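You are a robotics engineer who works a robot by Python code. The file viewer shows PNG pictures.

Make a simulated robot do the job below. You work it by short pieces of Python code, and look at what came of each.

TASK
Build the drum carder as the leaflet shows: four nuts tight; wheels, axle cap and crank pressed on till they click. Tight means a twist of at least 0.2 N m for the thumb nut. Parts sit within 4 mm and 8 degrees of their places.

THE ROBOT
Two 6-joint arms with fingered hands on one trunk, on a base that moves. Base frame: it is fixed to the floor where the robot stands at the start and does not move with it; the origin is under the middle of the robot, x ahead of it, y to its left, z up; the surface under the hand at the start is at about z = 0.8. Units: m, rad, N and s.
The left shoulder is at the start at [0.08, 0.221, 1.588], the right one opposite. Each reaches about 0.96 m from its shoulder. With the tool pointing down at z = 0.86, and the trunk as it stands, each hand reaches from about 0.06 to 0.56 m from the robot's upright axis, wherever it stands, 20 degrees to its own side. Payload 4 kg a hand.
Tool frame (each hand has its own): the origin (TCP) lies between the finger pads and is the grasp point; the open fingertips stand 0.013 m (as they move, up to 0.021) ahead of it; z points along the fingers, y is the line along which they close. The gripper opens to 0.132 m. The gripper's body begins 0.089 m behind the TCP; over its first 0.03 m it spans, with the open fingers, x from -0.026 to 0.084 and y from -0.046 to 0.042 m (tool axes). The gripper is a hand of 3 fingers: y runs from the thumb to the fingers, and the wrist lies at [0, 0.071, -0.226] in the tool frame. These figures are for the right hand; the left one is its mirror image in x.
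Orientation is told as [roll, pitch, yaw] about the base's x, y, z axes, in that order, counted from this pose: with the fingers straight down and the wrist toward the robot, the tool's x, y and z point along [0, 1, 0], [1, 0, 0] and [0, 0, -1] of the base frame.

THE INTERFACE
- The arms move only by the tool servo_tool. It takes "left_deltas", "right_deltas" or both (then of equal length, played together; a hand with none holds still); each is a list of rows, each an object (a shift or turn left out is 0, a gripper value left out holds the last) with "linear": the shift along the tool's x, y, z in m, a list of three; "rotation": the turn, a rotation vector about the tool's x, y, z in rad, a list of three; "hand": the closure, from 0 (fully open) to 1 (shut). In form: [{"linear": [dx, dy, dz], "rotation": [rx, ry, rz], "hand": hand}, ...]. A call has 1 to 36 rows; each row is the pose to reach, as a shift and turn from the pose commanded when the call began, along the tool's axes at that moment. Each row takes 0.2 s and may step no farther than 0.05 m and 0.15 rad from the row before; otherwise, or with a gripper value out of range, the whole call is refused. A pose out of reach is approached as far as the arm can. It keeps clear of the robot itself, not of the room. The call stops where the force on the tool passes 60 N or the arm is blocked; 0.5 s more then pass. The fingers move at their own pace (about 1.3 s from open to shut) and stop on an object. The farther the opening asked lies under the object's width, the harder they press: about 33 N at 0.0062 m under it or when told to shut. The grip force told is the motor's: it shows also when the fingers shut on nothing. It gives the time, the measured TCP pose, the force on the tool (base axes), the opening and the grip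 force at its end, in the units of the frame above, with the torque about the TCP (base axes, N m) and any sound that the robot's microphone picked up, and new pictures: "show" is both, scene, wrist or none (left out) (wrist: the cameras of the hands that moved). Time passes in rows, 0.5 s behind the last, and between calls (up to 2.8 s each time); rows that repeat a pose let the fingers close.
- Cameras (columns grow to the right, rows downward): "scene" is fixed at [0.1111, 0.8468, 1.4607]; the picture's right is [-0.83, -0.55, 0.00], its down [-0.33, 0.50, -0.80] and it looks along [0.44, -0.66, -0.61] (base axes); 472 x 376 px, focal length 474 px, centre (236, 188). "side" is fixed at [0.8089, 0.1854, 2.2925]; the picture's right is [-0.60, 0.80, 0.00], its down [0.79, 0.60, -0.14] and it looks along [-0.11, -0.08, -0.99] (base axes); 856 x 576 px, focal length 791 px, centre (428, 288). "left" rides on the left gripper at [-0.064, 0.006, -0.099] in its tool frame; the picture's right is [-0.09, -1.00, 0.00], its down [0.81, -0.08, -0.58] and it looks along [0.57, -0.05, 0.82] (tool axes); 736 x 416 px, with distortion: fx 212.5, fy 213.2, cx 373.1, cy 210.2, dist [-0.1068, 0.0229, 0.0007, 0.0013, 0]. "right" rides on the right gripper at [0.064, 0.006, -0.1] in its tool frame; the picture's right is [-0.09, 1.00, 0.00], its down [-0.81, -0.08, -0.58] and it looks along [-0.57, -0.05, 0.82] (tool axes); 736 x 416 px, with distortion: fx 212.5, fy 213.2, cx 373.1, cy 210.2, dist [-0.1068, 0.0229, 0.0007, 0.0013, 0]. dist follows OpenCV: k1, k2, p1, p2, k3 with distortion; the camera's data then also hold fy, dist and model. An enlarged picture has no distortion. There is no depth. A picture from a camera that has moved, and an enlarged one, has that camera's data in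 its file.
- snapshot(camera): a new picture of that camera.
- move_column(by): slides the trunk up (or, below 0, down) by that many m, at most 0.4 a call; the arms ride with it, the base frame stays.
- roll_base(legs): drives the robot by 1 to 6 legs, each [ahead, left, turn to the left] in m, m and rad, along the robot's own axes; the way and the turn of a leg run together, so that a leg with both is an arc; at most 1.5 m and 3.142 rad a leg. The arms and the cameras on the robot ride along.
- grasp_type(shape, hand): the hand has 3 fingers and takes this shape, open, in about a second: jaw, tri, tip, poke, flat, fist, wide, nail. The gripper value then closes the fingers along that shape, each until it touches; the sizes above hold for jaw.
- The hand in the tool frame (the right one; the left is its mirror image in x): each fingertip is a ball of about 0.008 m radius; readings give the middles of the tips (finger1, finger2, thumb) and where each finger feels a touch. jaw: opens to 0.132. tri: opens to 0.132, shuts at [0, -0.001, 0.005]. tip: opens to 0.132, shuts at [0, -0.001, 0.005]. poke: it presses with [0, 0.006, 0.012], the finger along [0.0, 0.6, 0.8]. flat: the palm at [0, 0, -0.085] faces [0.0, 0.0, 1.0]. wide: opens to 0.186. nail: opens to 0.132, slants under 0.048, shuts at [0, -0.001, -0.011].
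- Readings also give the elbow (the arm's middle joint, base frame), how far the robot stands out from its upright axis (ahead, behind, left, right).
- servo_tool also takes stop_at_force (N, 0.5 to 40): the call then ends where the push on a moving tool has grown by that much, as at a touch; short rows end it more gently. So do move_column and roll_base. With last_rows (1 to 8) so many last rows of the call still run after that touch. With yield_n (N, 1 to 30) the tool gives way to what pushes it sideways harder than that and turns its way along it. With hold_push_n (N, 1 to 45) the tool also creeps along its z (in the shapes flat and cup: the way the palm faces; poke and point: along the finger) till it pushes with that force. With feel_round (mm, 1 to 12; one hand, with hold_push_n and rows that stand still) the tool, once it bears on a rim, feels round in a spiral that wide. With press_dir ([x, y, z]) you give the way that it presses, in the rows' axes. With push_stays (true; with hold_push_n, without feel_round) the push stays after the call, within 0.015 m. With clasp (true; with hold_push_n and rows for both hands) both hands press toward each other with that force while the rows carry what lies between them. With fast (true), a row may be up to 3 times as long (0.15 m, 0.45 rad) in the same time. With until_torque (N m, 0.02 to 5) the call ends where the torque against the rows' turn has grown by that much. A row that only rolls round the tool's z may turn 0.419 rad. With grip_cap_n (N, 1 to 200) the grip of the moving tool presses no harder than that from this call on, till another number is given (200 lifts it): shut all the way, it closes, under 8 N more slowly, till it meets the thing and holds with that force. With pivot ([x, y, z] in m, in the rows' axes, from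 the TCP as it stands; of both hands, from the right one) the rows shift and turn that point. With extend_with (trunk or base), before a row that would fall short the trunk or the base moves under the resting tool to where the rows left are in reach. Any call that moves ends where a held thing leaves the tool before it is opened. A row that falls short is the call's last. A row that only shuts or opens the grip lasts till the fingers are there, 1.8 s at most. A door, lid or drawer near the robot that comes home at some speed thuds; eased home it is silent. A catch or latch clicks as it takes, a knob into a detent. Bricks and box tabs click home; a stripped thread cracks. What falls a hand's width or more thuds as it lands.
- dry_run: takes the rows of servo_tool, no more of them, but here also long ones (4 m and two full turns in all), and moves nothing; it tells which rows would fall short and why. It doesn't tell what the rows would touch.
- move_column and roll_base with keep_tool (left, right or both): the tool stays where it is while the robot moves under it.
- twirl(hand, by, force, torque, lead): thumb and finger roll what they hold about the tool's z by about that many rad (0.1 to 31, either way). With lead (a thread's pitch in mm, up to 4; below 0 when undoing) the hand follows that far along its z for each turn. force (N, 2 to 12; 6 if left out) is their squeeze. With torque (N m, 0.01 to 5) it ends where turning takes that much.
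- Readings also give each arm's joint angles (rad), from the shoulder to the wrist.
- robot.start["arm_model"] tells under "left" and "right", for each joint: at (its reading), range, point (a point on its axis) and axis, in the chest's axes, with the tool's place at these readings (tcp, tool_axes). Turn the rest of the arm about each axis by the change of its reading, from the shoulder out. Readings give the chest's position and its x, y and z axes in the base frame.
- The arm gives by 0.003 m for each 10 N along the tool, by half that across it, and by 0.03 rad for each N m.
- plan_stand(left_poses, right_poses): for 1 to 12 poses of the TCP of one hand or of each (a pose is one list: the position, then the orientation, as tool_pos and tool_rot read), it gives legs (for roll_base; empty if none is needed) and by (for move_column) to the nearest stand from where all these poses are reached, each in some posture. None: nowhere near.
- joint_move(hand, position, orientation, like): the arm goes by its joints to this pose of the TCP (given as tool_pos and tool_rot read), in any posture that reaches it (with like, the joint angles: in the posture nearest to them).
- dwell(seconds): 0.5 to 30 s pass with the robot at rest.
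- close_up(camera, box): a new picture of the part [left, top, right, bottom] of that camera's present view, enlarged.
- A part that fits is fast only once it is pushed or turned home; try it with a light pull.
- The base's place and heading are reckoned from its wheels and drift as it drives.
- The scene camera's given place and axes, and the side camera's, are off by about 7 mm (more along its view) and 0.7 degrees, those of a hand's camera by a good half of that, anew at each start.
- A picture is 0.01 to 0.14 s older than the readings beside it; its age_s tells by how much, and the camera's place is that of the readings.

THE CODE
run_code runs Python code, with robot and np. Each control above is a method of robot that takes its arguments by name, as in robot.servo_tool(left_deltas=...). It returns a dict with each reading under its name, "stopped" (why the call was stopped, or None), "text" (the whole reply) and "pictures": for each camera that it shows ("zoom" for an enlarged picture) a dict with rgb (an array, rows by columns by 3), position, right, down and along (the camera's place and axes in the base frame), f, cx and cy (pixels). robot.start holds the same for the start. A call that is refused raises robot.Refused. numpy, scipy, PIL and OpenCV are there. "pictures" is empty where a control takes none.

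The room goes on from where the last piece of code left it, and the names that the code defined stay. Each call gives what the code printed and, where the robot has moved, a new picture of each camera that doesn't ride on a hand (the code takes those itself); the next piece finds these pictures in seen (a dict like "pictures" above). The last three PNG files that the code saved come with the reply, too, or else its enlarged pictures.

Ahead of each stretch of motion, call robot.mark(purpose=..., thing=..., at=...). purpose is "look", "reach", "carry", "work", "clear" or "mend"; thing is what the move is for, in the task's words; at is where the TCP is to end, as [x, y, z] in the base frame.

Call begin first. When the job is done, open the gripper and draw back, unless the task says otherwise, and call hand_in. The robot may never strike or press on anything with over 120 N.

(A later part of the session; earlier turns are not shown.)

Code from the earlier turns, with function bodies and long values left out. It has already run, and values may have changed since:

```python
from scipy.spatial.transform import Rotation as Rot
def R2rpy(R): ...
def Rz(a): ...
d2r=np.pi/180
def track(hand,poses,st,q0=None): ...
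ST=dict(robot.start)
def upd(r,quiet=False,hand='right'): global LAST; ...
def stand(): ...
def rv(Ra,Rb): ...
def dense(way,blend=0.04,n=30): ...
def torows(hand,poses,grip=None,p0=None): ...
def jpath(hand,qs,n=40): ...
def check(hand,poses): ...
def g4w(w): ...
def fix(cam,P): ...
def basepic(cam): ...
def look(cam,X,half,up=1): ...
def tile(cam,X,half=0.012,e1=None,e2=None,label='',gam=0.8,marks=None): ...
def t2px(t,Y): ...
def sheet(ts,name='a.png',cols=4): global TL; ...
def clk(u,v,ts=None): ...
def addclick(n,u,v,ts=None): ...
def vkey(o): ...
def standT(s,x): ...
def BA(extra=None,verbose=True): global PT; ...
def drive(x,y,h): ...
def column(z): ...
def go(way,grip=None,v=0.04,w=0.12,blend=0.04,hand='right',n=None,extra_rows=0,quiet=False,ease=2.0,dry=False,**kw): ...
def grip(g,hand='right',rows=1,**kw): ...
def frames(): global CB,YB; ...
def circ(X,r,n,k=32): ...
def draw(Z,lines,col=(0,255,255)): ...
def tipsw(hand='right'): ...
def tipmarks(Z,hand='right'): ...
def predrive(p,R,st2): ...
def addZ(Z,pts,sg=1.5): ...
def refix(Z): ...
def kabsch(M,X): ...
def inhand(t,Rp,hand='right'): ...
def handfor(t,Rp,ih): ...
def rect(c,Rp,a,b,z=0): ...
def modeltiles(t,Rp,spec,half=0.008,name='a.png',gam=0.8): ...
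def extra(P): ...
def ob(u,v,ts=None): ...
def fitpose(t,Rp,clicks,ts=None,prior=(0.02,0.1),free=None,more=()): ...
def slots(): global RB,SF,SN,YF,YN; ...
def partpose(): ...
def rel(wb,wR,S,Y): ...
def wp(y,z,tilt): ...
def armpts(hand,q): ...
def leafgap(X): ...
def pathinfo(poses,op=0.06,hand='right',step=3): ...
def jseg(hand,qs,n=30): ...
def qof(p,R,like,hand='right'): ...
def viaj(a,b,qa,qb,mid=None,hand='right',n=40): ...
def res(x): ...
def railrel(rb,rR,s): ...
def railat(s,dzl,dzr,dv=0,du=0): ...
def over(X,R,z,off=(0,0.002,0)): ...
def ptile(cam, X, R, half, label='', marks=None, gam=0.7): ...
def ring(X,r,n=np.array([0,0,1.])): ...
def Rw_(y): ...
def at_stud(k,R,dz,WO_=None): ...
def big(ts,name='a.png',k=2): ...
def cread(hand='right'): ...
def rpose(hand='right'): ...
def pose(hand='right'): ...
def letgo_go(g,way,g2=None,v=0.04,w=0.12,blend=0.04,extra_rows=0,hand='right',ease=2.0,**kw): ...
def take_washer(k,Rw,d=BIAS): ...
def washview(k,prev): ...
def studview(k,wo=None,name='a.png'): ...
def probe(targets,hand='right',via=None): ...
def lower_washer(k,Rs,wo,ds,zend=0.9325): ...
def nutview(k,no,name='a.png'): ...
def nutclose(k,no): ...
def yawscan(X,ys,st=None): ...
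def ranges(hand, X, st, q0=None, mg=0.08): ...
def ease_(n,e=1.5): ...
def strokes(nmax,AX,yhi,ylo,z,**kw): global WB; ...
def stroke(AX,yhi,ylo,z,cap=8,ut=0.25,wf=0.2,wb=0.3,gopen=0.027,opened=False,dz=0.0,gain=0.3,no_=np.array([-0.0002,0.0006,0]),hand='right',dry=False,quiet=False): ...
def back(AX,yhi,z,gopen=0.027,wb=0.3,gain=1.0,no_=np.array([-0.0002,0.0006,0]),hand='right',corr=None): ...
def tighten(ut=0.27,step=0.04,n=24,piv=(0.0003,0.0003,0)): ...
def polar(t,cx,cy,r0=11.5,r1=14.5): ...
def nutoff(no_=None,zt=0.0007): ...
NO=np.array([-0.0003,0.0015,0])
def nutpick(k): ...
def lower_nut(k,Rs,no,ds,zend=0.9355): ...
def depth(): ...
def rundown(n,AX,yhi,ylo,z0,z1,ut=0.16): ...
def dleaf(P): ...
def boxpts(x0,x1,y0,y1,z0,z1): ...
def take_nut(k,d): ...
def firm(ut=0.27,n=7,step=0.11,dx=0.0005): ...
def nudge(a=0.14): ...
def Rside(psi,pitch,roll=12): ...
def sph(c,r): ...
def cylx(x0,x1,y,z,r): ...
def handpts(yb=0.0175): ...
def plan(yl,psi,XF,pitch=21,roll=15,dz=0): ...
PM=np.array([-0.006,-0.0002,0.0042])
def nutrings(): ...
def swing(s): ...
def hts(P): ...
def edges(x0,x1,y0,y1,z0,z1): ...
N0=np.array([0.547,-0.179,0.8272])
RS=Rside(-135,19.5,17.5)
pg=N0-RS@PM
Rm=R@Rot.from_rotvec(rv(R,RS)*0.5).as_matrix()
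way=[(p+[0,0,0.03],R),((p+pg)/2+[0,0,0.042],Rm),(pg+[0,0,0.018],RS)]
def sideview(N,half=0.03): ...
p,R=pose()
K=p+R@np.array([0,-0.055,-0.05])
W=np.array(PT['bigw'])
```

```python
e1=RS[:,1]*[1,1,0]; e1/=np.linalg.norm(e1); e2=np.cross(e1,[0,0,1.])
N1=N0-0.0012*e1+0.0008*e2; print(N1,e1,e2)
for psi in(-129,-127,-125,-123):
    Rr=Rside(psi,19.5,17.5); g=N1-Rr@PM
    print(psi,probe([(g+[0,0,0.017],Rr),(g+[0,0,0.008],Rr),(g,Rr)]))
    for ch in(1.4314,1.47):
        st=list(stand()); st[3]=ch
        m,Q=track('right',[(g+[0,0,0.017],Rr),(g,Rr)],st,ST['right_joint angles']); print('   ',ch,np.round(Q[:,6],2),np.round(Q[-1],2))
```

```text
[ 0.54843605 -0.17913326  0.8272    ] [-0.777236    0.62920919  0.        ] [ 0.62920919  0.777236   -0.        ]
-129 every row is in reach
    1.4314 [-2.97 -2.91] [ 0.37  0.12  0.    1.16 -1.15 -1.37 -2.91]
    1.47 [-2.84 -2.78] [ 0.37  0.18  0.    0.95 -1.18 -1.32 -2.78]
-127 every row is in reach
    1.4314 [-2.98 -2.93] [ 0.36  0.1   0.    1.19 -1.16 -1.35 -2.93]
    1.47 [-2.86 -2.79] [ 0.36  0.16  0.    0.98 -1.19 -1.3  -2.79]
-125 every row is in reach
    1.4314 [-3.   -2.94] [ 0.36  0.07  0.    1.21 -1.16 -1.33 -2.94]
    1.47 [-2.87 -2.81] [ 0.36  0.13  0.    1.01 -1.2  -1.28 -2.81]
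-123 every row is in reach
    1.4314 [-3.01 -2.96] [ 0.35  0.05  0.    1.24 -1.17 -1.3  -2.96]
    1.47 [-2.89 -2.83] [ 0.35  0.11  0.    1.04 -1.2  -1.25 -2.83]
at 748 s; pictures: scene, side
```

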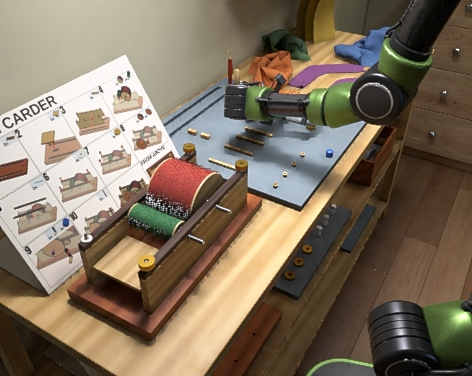

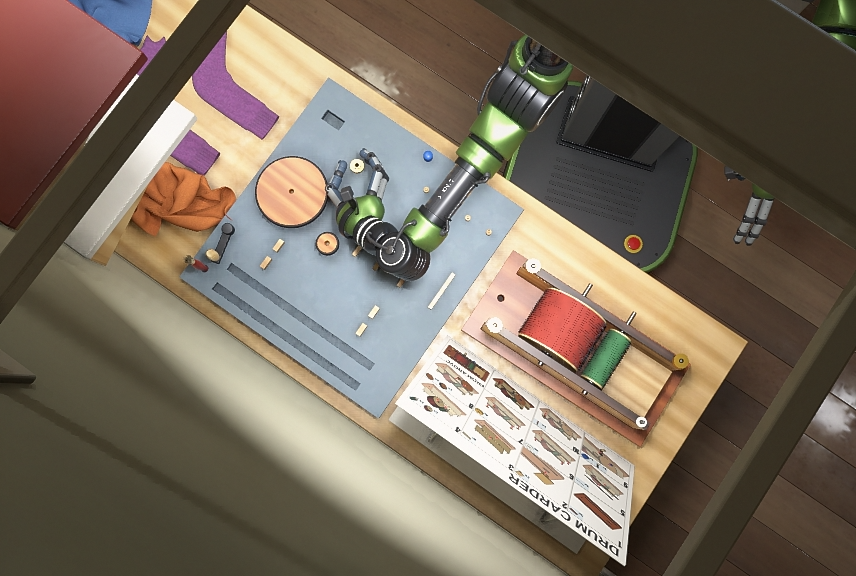

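```python
RS=Rside(-125,20.5,17.5); pg=N1-RS@PM
go([(pg+[0,0,0.017],RS),(pg+[0,0,0.006],RS)],v=0.006,w=0.08,blend=0.003,ease=1,stop_at_force=2.5)
TT=sideview(N1,0.04)
p,R=pose(); K=p+R@np.array([0,-0.055,-0.05])
big([tile('side',K,0.05,marks=[ring([W[0],W[1],K[2]],0.070)]),tile('right',K,0.05,marks=[ring(W,0.070)])],'b.png')
```

```text
t 749.6 stopped None | pos [ 0.5501 -0.1794  0.8404] rpy [ 68.6  -16.44 151.32] F [0.6, -0.1, -0.4] T [0.03, -0.01, -0.04] w 0.0314 gf 0.1 q [0.349, 0.063, 0.0, 1.26, -1.14, -1.339, -2.965]
   > right joints allow a turn about the tool's z of: [1.396, 0.0]
pinch mid [ 0.5478 -0.1806  0.8331] f2 [ 0.5263 -0.1671  0.8346] th [ 0.5693 -0.194   0.8315]
at 750 s; pictures: scene, side, a.png, b.png
```

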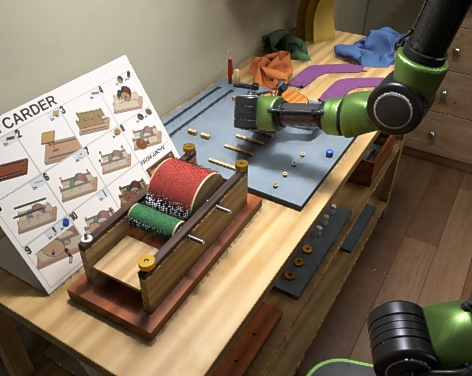

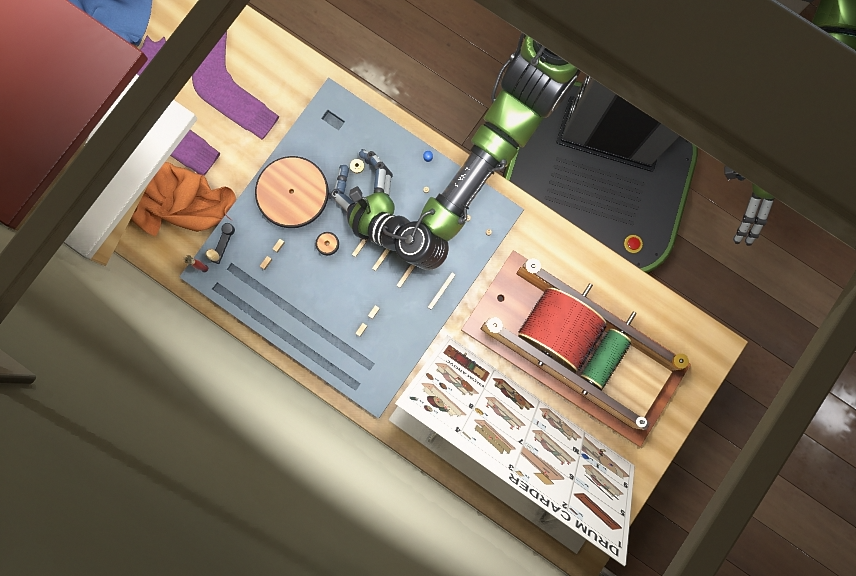

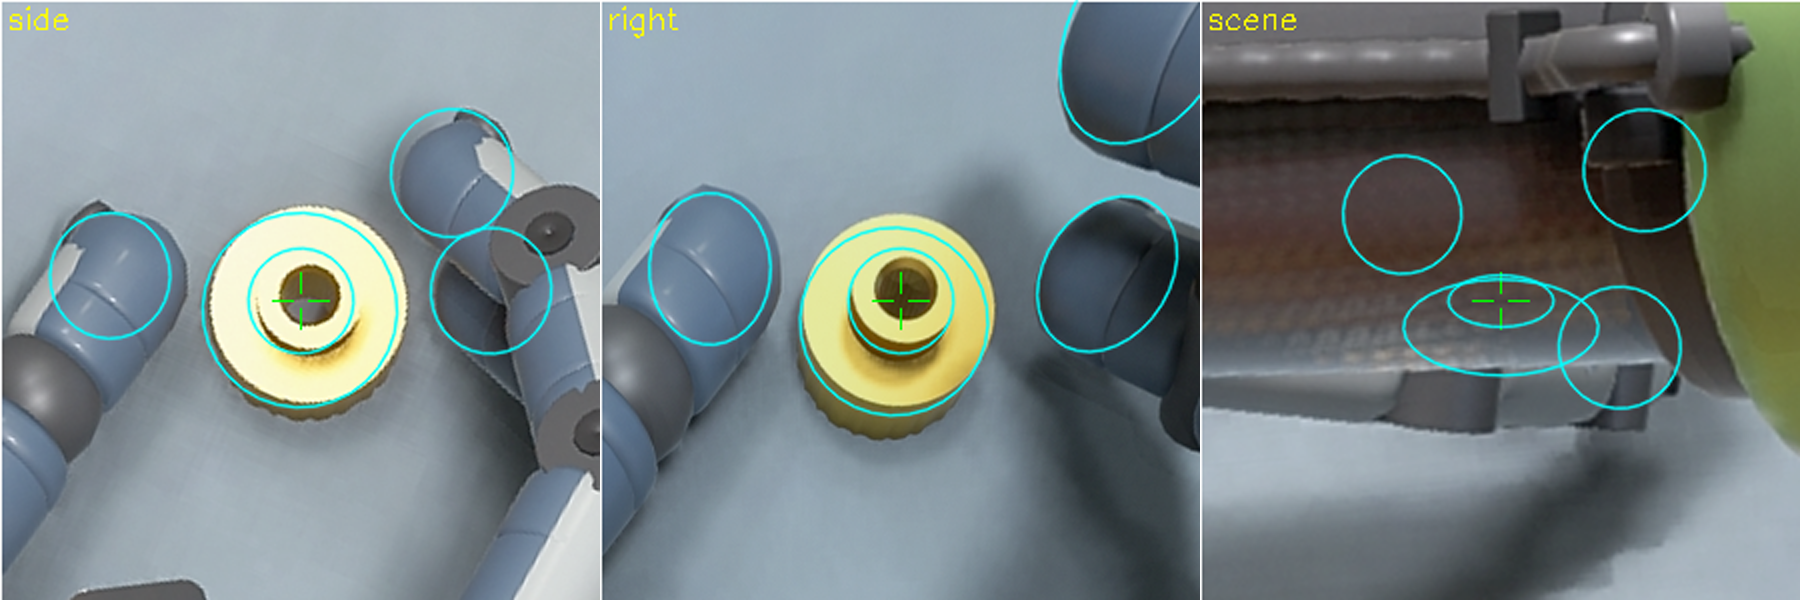

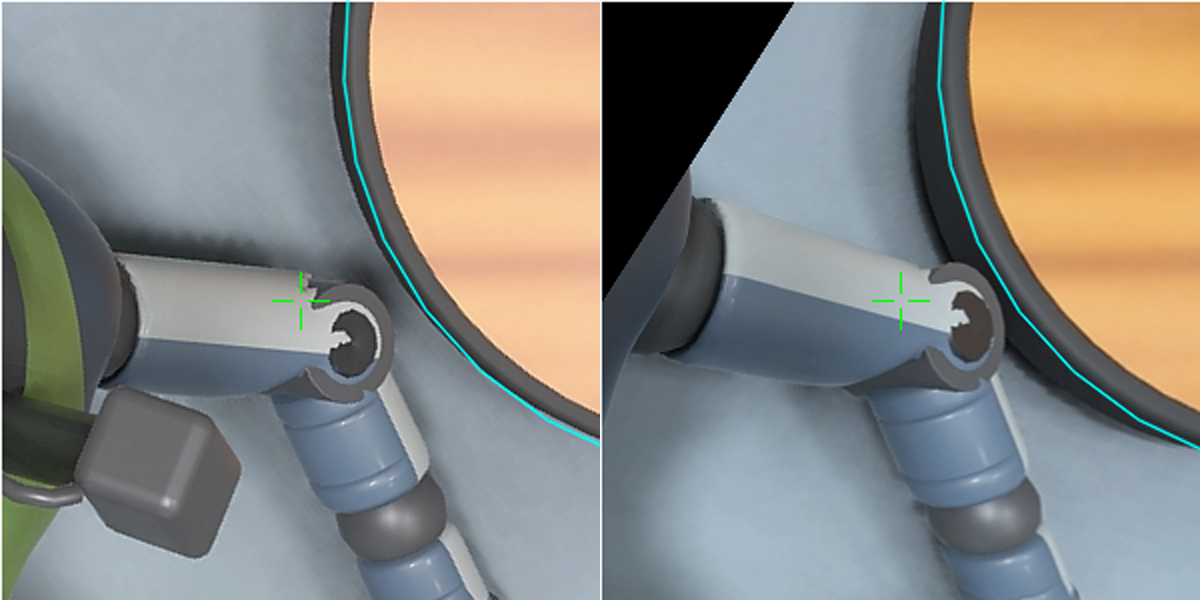

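```python
p,R=pose()
go([(p+[-0.0002,0.0002,-0.0072],R)],v=0.0015,ease=1,stop_at_force=1.5)
print(np.round(tipsw(),4))
TT=sideview(N1,0.03)
```

```text
IK: lim margin 0.03, maxstep 0.01, end q [ 0.36  0.07  0.    1.23 -1.15 -1.32 -2.95] min|q6| 1.32
t 751.4 stopped stopped in row 6 (right hand): the force on the tool changed by as much as was asked; the commanded pose now lies on the row's line, as far along as the tool got | pos [ 0.5508 -0.1787  0.836 ] rpy [ 68.62 -16.41 151.19] F [0.3, -0.8, 0.7] T [0.0, -0.04, 0.02] w 0.0308 gf 0.1 q [0.349, 0.066, 0.0, 1.244, -1.143, -1.335, -2.955]
   > right_touch: [-, -, [-0.0051, -0.027, 0.0144]]
   > right joints allow a turn about the tool's z of: [1.396, 0.0]
   > stopped in row 6 (right hand): the force on the tool changed by as much as was asked; the commanded pose now lies on the row's line, as far along as the tool got
[[ 0.5282 -0.1773  0.851 ]
 [ 0.5271 -0.1664  0.8302]
 [ 0.57   -0.1934  0.8272]]
pinch mid [ 0.5485 -0.1799  0.8287] f2 [ 0.5271 -0.1664  0.8302] th [ 0.57   -0.1934  0.8272]
at 751 s; pictures: scene, side, a.png
```

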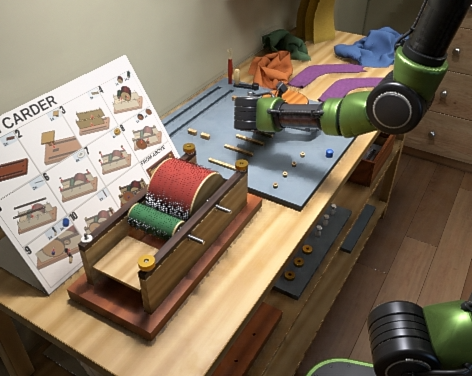

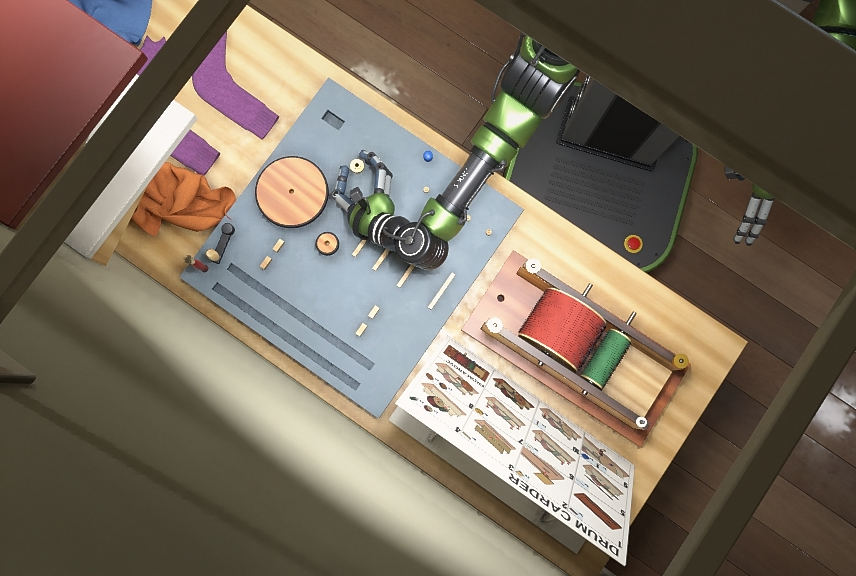

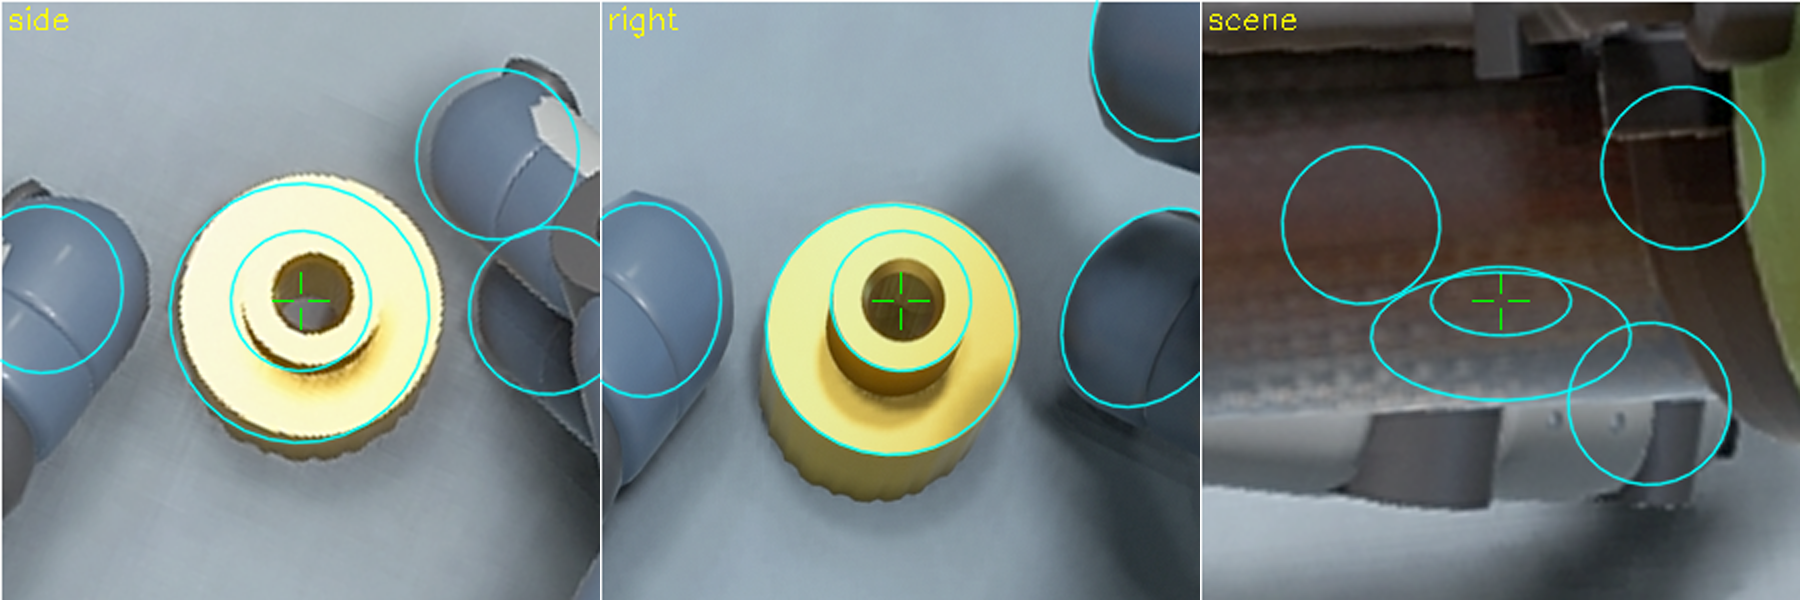

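```python
p,R=pose()
def L(d): return [float(a) for a in R.T@np.array(d)]
sh=np.array([0.0003,0.0004,0])
rows=[{'linear':L(sh+[0,0,-0.001]),'hand':g4w(0.025)},{'linear':L(sh+[0,0,-0.0021]),'hand':g4w(0.025)},{'linear':L(sh+[0,0,-0.0021]),'hand':g4w(0.025)},{'linear':L(sh+[0,0,-0.0021]),'hand':g4w(0.014)}]
upd(robot.servo_tool(right_deltas=rows,grip_cap_n=9))
print(ST['right_fingertips']); print(np.round(tipsw(),4))
TT=sideview(N1,0.03)
```

```text
t 752.9 stopped None | pos [ 0.5497 -0.1773  0.8345] rpy [ 68.56 -16.46 151.3 ] F [0.3, 0.1, 2.7] T [0.03, 0.05, 0.0] w 0.0202 gf 8.7 q [0.347, 0.068, 0.0, 1.236, -1.143, -1.333, -2.948]
   > right_touch: [-, [-0.0105, 0.0135, 0.0053], [-0.0024, -0.0112, 0.0038]]
   > right joints allow a turn about the tool's z of: [1.396, 0.0]
[[0.0123, 0.013, 0.0038], [-0.0122, 0.0203, 0.0045], [-0.0001, -0.0167, 0.0032]]
[[ 0.5374 -0.1797  0.8479]
 [ 0.5295 -0.1659  0.8278]
 [ 0.562  -0.1874  0.8286]]
pinch mid [ 0.5457 -0.1767  0.8282] f2 [ 0.5295 -0.1659  0.8278] th [ 0.562  -0.1874  0.8286]
at 753 s; pictures: scene, side, a.png
```

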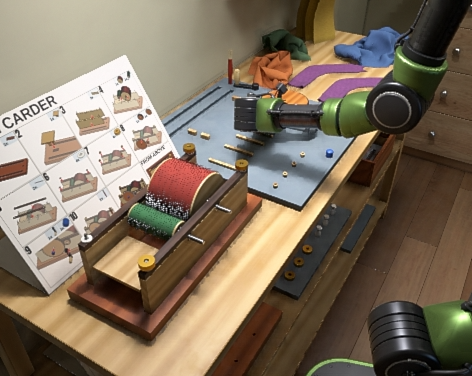

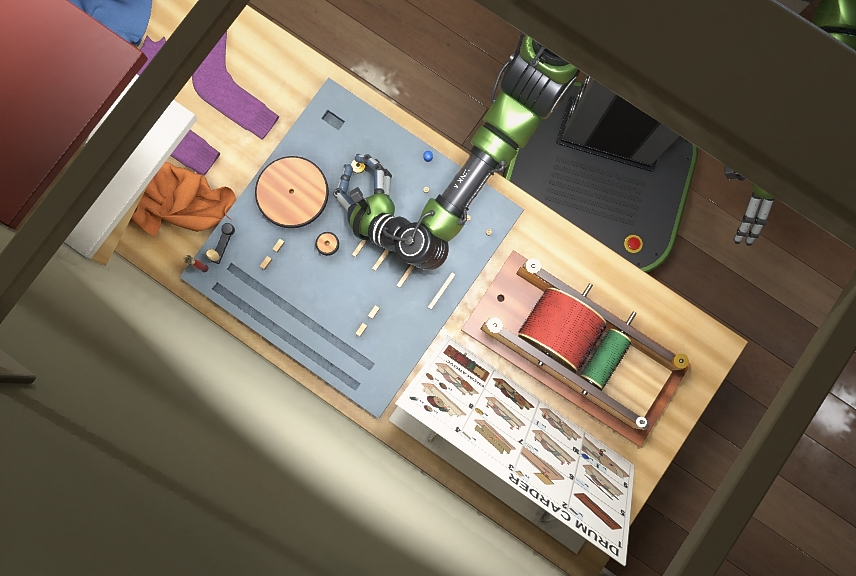

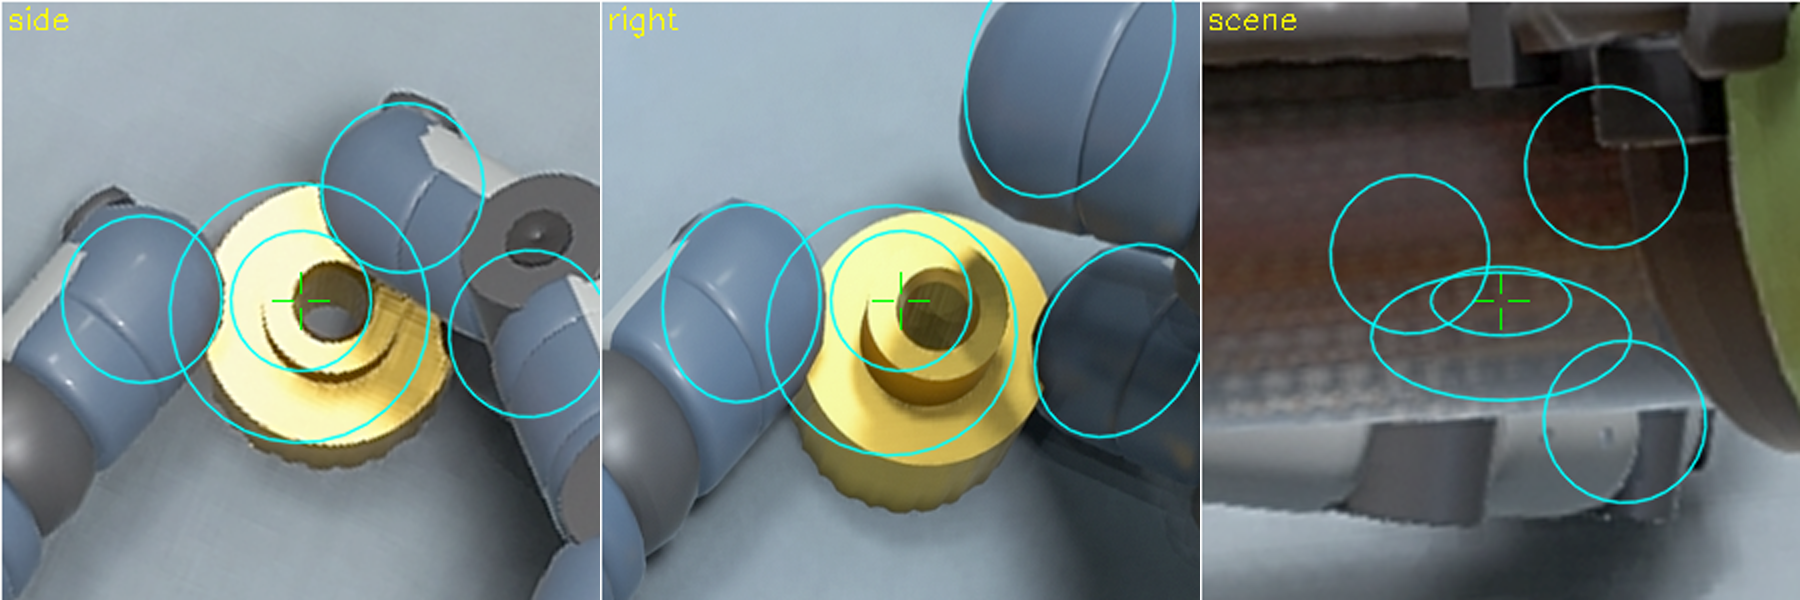

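```python
p,R=pose(); ft=np.array(ST['right_fingertips']); PMt=(ft[1]+ft[2])/2; M0=p+R@PMt
# nut in hand
Nc=np.array([0,0,0.8265]); Nc[:2]=(N1+0.0036*(RS[:,1]*[1,1,0])/np.linalg.norm(RS[:2,1]))[:2]
e1=RS[:,1]*[1,1,0]; e1/=np.linalg.norm(e1); e2=np.cross(e1,[0,0,1.]); Nc=Nc+0.0008*e2
print('collar-side face centre',Nc,'pinch mid',M0)
NF=R.T@(Nc-p); NA=R.T@np.array([0,0,1.])
a=R@(ft[1]-ft[2]); a[2]=0; a/=np.linalg.norm(a); a=-a
print(a, (Rot.from_rotvec(a*0.5).as_matrix()@R)[:,2])
M1=np.array([0.530,-0.172,0.8372]); R0=R.copy()
def swing2(s):
    Rr=Rz(-48*d2r*s)@Rot.from_rotvec(a*80*d2r*s).as_matrix()@R0
    M=M0+(M1-M0)*min(1,1.6*s); M[2]=0.8172+0.025-0.003*s; return M-Rr@PMt,Rr
H=handpts(); H['knuckle']=cylx(-0.011,0.011,-0.058,-0.038,0.009); H['box']=boxpts(-0.046,-0.029,-0.004,0.01,-0.134,-0.105)
for s in np.linspace(0,1,11):
    q,Rr=swing2(s); print(round(s,1),{k:round(1e3*float(((q+v@Rr.T)[:,2]-hts(q+v@Rr.T)).min()),1) for k,v in H.items()},'tilt',round(np.degrees(np.arccos((Rr@NA)[2])),1),np.round(R2rpy(Rr)/d2r))
poses=[(p+[0,0,0.004],R),(p+[0,0,0.009],R)]+[swing2(s) for s in [0.0]+list(ease_(16,1.0))]
check('right',poses); print(robot.dry_run(right_deltas=torows('right',poses))['text'].split('\n')[0])
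```

```text
collar-side face centre [ 0.54566246 -0.17670279  0.8265    ] pinch mid [ 0.54573608 -0.1766658   0.82821939]
[ 0.83453156 -0.55096013 -0.        ] [-0.38207936 -0.53076223 -0.75650963]
code204:15: RuntimeWarning: invalid value encountered in arccos
  q,Rr=swing2(s); print(round(s,1),{k:round(1e3*float(((q+v@Rr.T)[:,2]-hts(q+v@Rr.T)).min()),1) for k,v in H.items()},'tilt',round(np.degrees(np.arccos((Rr@NA)[2])),1),np.round(R2rpy(Rr)/d2r))
0.0 {'f2': 14.1, 'f1': 35.5, 'th': 14.3, 'palm': 23.6, 'box': 17.7, 'knuckle': 10.2} tilt nan [ 69. -16. 151.]
0.1 {'f2': 12.9, 'f1': 33.0, 'th': 13.0, 'palm': 37.0, 'box': 33.5, 'knuckle': -4.0} tilt 8.0 [ 60. -16. 149.]
0.2 {'f2': 11.9, 'f1': 30.2, 'th': 11.8, 'palm': 50.2, 'box': 49.0, 'knuckle': 1.0} tilt 16.0 [ 52. -15. 146.]
0.3 {'f2': 11.1, 'f1': 27.4, 'th': 10.9, 'palm': 62.9, 'box': 67.0, 'knuckle': 6.2} tilt 24.0 [ 44. -13. 143.]
0.4 {'f2': 10.7, 'f1': 24.5, 'th': 10.2, 'palm': 74.8, 'box': 86.1, 'knuckle': 11.3} tilt 32.0 [ 36. -11. 140.]
0.5 {'f2': 10.4, 'f1': 21.5, 'th': 9.8, 'palm': 85.8, 'box': 98.8, 'knuckle': 17.5} tilt 40.0 [ 28. -10. 137.]
0.6 {'f2': 10.4, 'f1': 18.7, 'th': 9.7, 'palm': 95.5, 'box': 110.0, 'knuckle': 24.9} tilt 48.0 [ 20.  -8. 133.]
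0.7 {'f2': 10.7, 'f1': 15.9, 'th': 9.8, 'palm': 103.8, 'box': 119.6, 'knuckle': 48.2} tilt 56.0 [ 12.  -5. 129.]
0.8 {'f2': 11.2, 'f1': 13.2, 'th': 10.2, 'palm': 110.6, 'box': 127.3, 'knuckle': 51.7} tilt 64.0 [  5.  -3. 125.]
0.9 {'f2': 11.3, 'f1': 10.1, 'th': 10.3, 'palm': 112.7, 'box': 132.1, 'knuckle': 53.5} tilt 72.0 [ -3.  -1. 120.]
1.0 {'f2': 10.5, 'f1': 6.1, 'th': 9.4, 'palm': 105.6, 'box': 132.9, 'knuckle': 52.9} tilt 80.0 [-11.   2. 116.]
  IK: lim margin 0.01, maxstep 0.08, end q [ 0.95 -0.3   0.    1.97 -0.26 -0.98 -2.48] min|q6| 0.98
every row is in reach
at 753 s; pictures: scene, side
```

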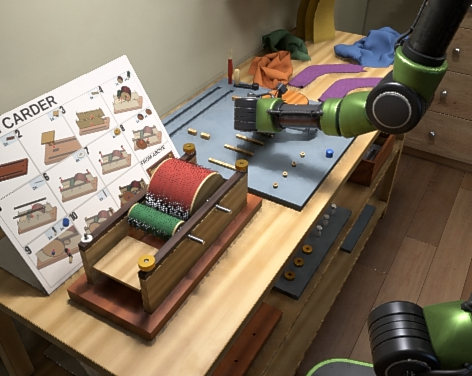

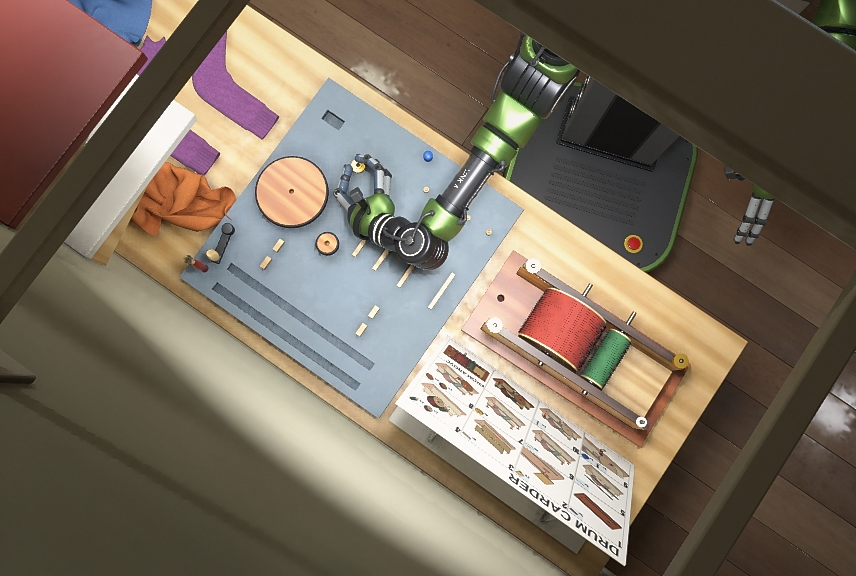

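```python
def swing2(s):
    Rr=Rz(-48*d2r*s)@Rot.from_rotvec(a*80*d2r*s).as_matrix()@R0
    M=M0+(M1-M0)*min(1,0.4+1.5*s); M[2]=0.8172+0.025-0.005*s*s; return M-Rr@PMt,Rr
print([round(1e3*float(((swing2(s)[0]+H['knuckle']@swing2(s)[1].T)[:,2]-hts(swing2(s)[0]+H['knuckle']@swing2(s)[1].T)).min()),1) for s in np.linspace(0,0.4,9)])
d0=(M1-M0)*[1,1,0]
poses=[(p+[0,0,0.004],R),(p+[0,0,0.009]+0.2*d0,R)]+[swing2(s) for s in [0.0]+list(ease_(17,1.0))]
upd(robot.servo_tool(right_deltas=torows('right',poses)))
print(ST['right_fingertips'])
def nutmarks():
    p,R=pose(); X=p+R@NF; n=R@NA; return X,n,[ring(X,0.013,n),ring(X-n*0.0093,0.013,n),ring(X+n*0.004,0.007,n)]
X,n,m=nutmarks(); print(X,n,'tilt',np.degrees(np.arccos(n[2])))
big([tile(c,X,0.03,e1='v',label=c,marks=m) for c in('side','right','scene')])
```

```text
[10.2, 12.4, 14.4, 16.4, 18.2, 6.3, 9.2, 12.1, 14.9]
t 756.1 stopped stopped in row 14 (right hand): the held thing left the tool; the commanded pose is now the measured one | pos [ 0.5311 -0.1766  0.8446] rpy [ 26.16  -9.13 136.48] F [-0.3, 0.0, 0.6] T [-0.03, 0.04, 0.01] w 0.0131 gf 0.0 q [0.649, -0.063, 0.0, 1.749, -0.583, -1.344, -2.841]
   > right joints allow a turn about the tool's z of: [1.396, 0.0]
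   > stopped in row 14 (right hand): the held thing left the tool; the commanded pose is now the measured one
[[0.0122, 0.0149, 0.0048], [-0.0119, 0.0141, 0.0053], [-0.0002, -0.0163, 0.0043]]
[ 0.53265249 -0.17128449  0.83751723] [-0.566653   -0.35366331  0.7441953 ] tilt 41.90997235327906
at 756 s; pictures: scene, side, a.png
```

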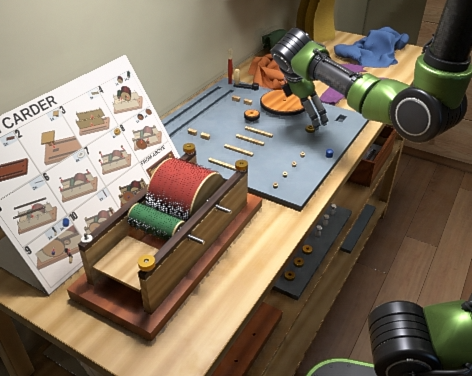

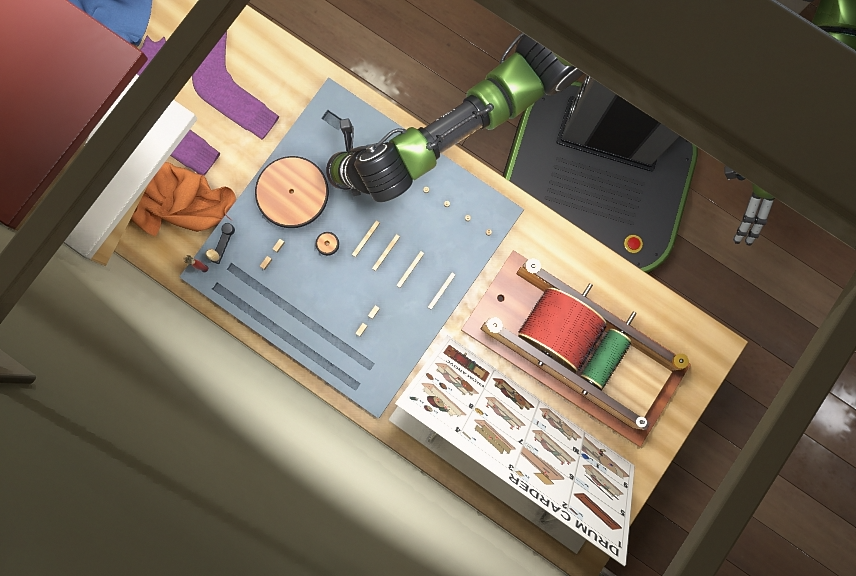

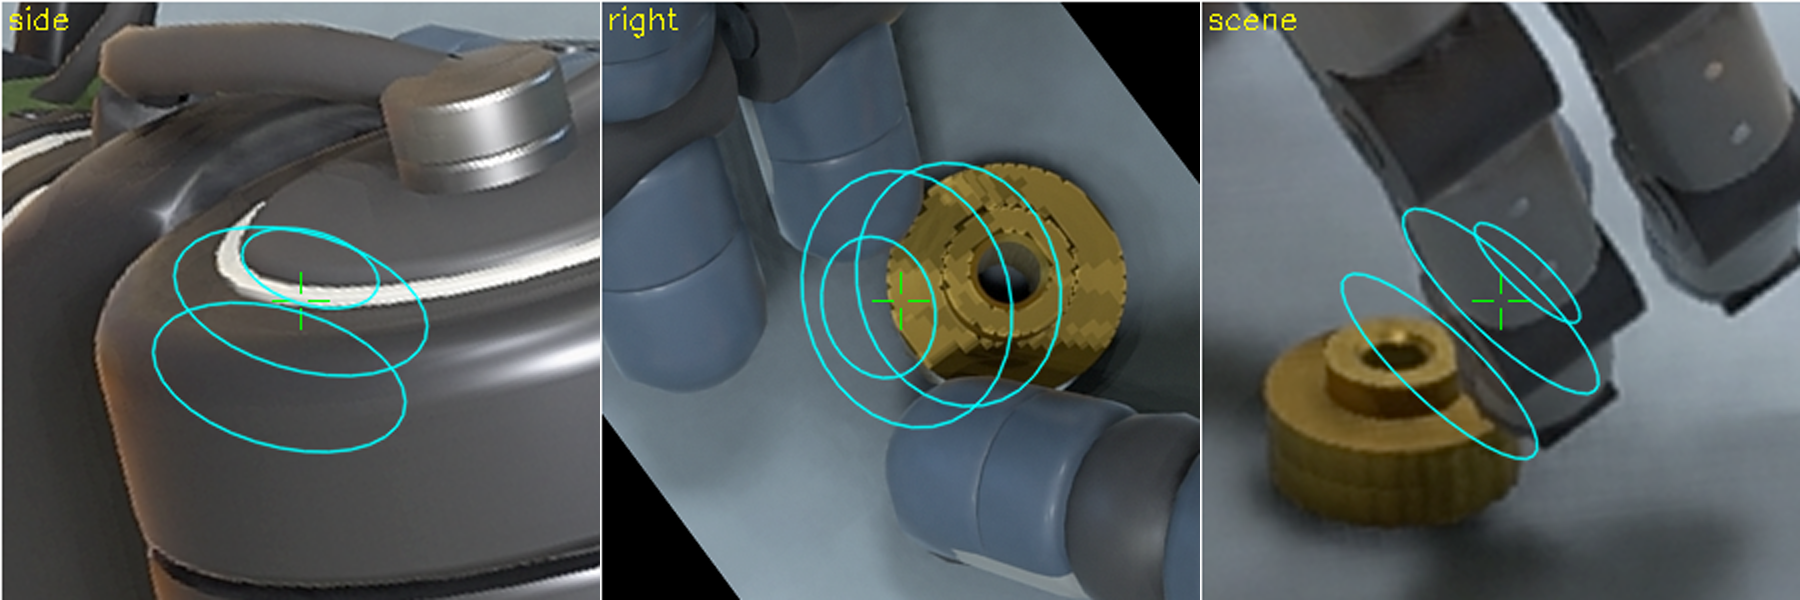

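```python
X=np.array([0.546,-0.166,0.8305])
PG=np.array([0.499,-0.046,0.8258])
ts=[tile(c,X,0.025,label=c,marks=[ring(X,0.007),ring(X-[0,0,0.004],0.013)]) for c in('scene','right')]
big(ts)
ts=[tile(c,PG,0.015,label=c,marks=[ring(PG,0.005)]) for c in('side','scene','right')]
big(ts,'b.png')
print({k:np.round(v,4) for k,v in PT.items() if k[0] in 'WN'})
```

```text
{'W1': array([0.4969, 0.0976, 0.8294]), 'W2': array([0.4992, 0.0497, 0.8294]), 'W3': array([0.5013, 0.0015, 0.8293]), 'W4': array([ 0.5034, -0.0462,  0.8295])}
at 756 s; pictures: a.png, b.png
```

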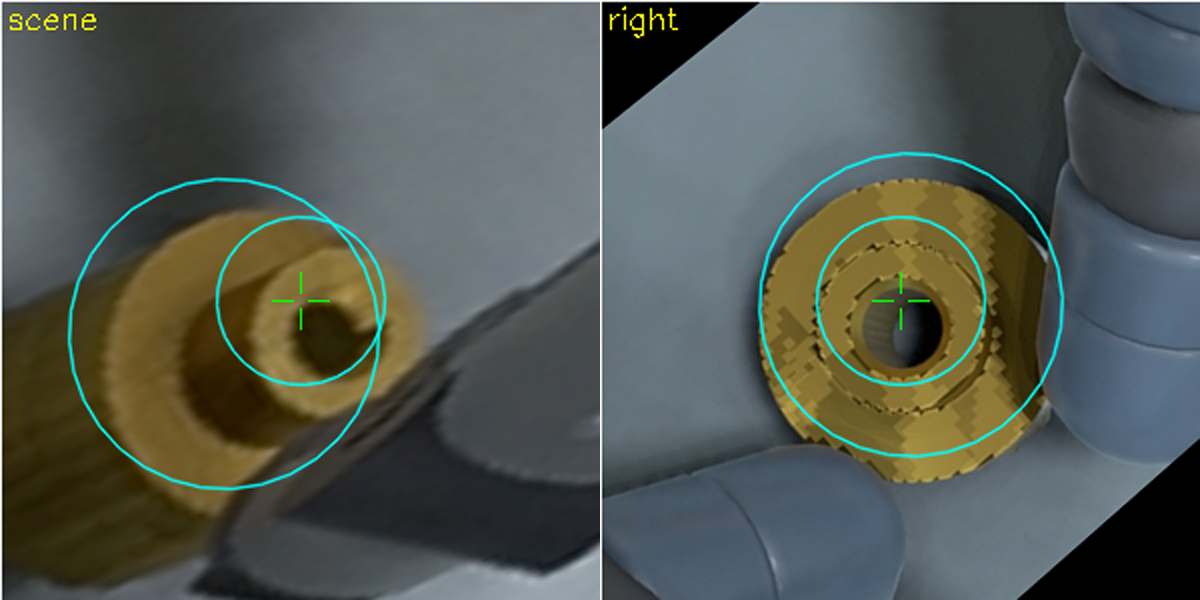

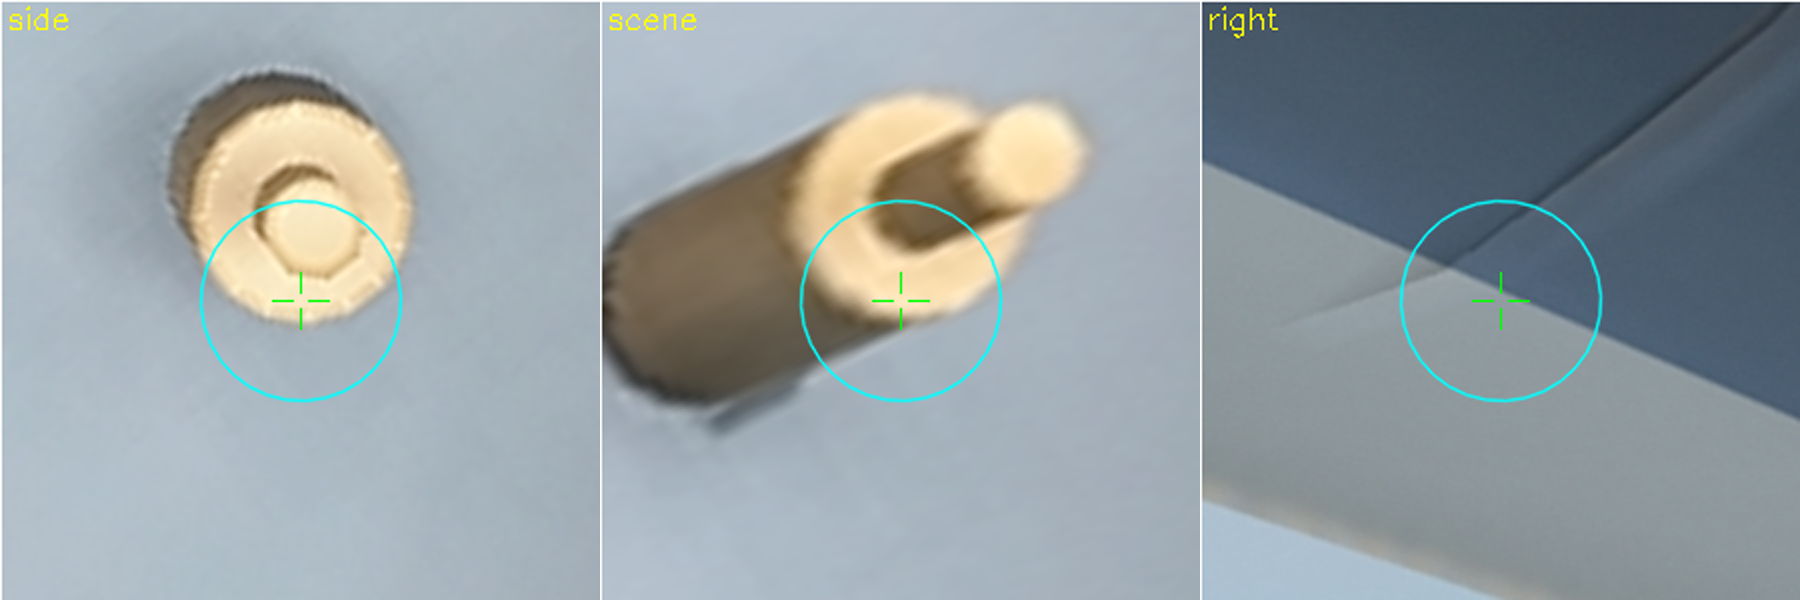

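```python
N2=np.array([0.5437,-0.1665,0.8305]); PG=np.array([0.5034,-0.0462,0.8258])
for psi in(-175,-168,-160,-150):
    Rr=Rside(psi,19,17.5); g=PG+[0,0,0.0046]-Rr@PMt
    P=g+np.array([0,0.071,-0.226])@Rr.T
    print(psi,probe([(g+[0,0,0.03],Rr),(g,Rr)]),'wrist',np.round(P,3),{k:round(1e3*float(((g+v@Rr.T)[:,2]-hts(g+v@Rr.T)).min()),1) for k,v in H.items()})
for y in(100,108,116,124): print(y,probe([(N2+[0,0,0.002]-Rw_(y)@NO,Rw_(y)),(PG+[0,0,0.03],Rw_(y)),(PG+[0,0,0.015],Rw_(y))]))
```

```text
-175 right hand would fall short: row 1 (row 1: joint 5 at its end (1 is at the shoulder); short by 0.016 m and 0.105 rad; another posture of the arm reaches the last pose; with extend_with the robot looks for a place from which the rows are in reach) wrist [0.706 0.036 0.93 ] {'f2': -6.4, 'f1': 11.5, 'th': 2.8, 'palm': 0.9, 'box': 2.8, 'knuckle': 1.6}
-168 right hand would fall short: row 1 (row 1: joint 5 at its end (1 is at the shoulder); short by 0.006 m and 0.035 rad; another posture of the arm reaches the last pose; with extend_with the robot looks for a place from which the rows are in reach) wrist [0.694 0.06  0.93 ] {'f2': -6.6, 'f1': 11.5, 'th': 2.8, 'palm': 9.2, 'box': 11.1, 'knuckle': 1.6}
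-160 every row is in reach wrist [0.678 0.085 0.93 ] {'f2': -6.6, 'f1': 11.5, 'th': 2.8, 'palm': 5.1, 'box': 6.7, 'knuckle': 1.6}
-150 every row is in reach wrist [0.652 0.114 0.93 ] {'f2': -8.2, 'f1': 11.5, 'th': 2.8, 'palm': 0.9, 'box': 2.8, 'knuckle': 1.6}
100 every row is in reach
108 every row is in reach
116 every row is in reach
124 every row is in reach
at 756 s; pictures: scene, side
```

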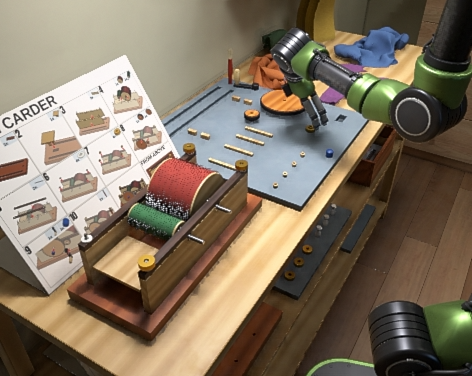

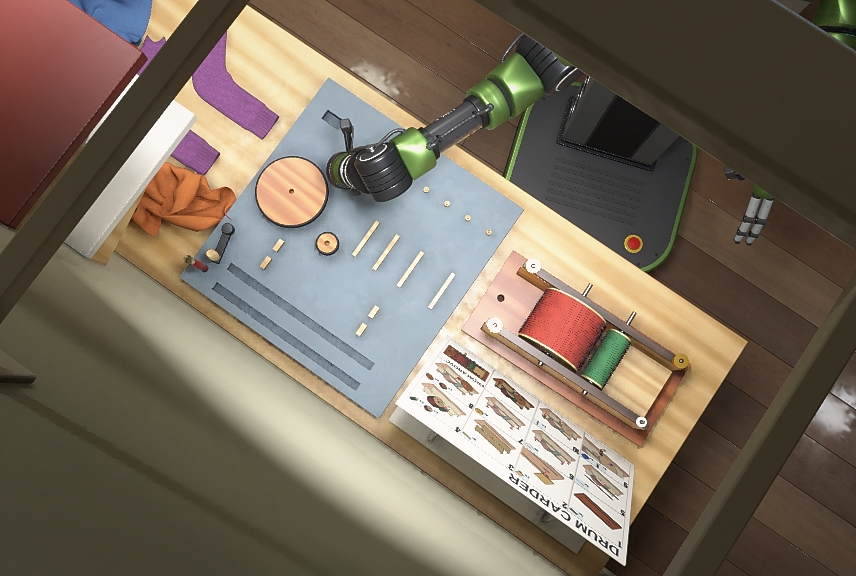

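```python
p,R=pose(); Rn=Rw_(114); h=N2-Rn@NO; h[2]=0.846
robot.mark(purpose='mend',thing='thumb nut',at=[float(h[0]),float(h[1]),0.832])
go([(p+[0,0,0.008],R),(h+[0,0,0.004],Rn),(h,Rn)],grip=lambda i,n:g4w(0.014 if i<1 else 0.037),v=0.015,w=0.12,blend=0.005)
p,R=pose(); m=[ring(N2,0.007),ring(N2-[0,0,0.004],0.013),ring(N2-[0,0,0.0133],0.013)]
big([ptile('right',N2,R,0.02,'nut',marks=m),tile('scene',N2,0.03,e1='v',marks=m)]); print('nut in tool',R.T@(N2-p))
```

```text
IK: lim margin 0.15, maxstep 0.08, end q [ 0.79 -0.18  0.    1.9  -0.47 -1.21 -2.37] min|q6| 1.21
t 758.4 stopped None | pos [ 0.5434 -0.1684  0.8485] rpy [  0.17  -0.14 113.94] F [-0.3, 0.4, 0.8] T [0.01, 0.0, 0.0] w 0.0364 gf 0.1 q [0.775, -0.18, 0.0, 1.911, -0.478, -1.218, -2.361]
   > right joints allow a turn about the tool's z of: [1.222, -0.524]
nut in tool [-0.00114659  0.00159153  0.01799411]
at 758 s; pictures: scene, side, a.png
```

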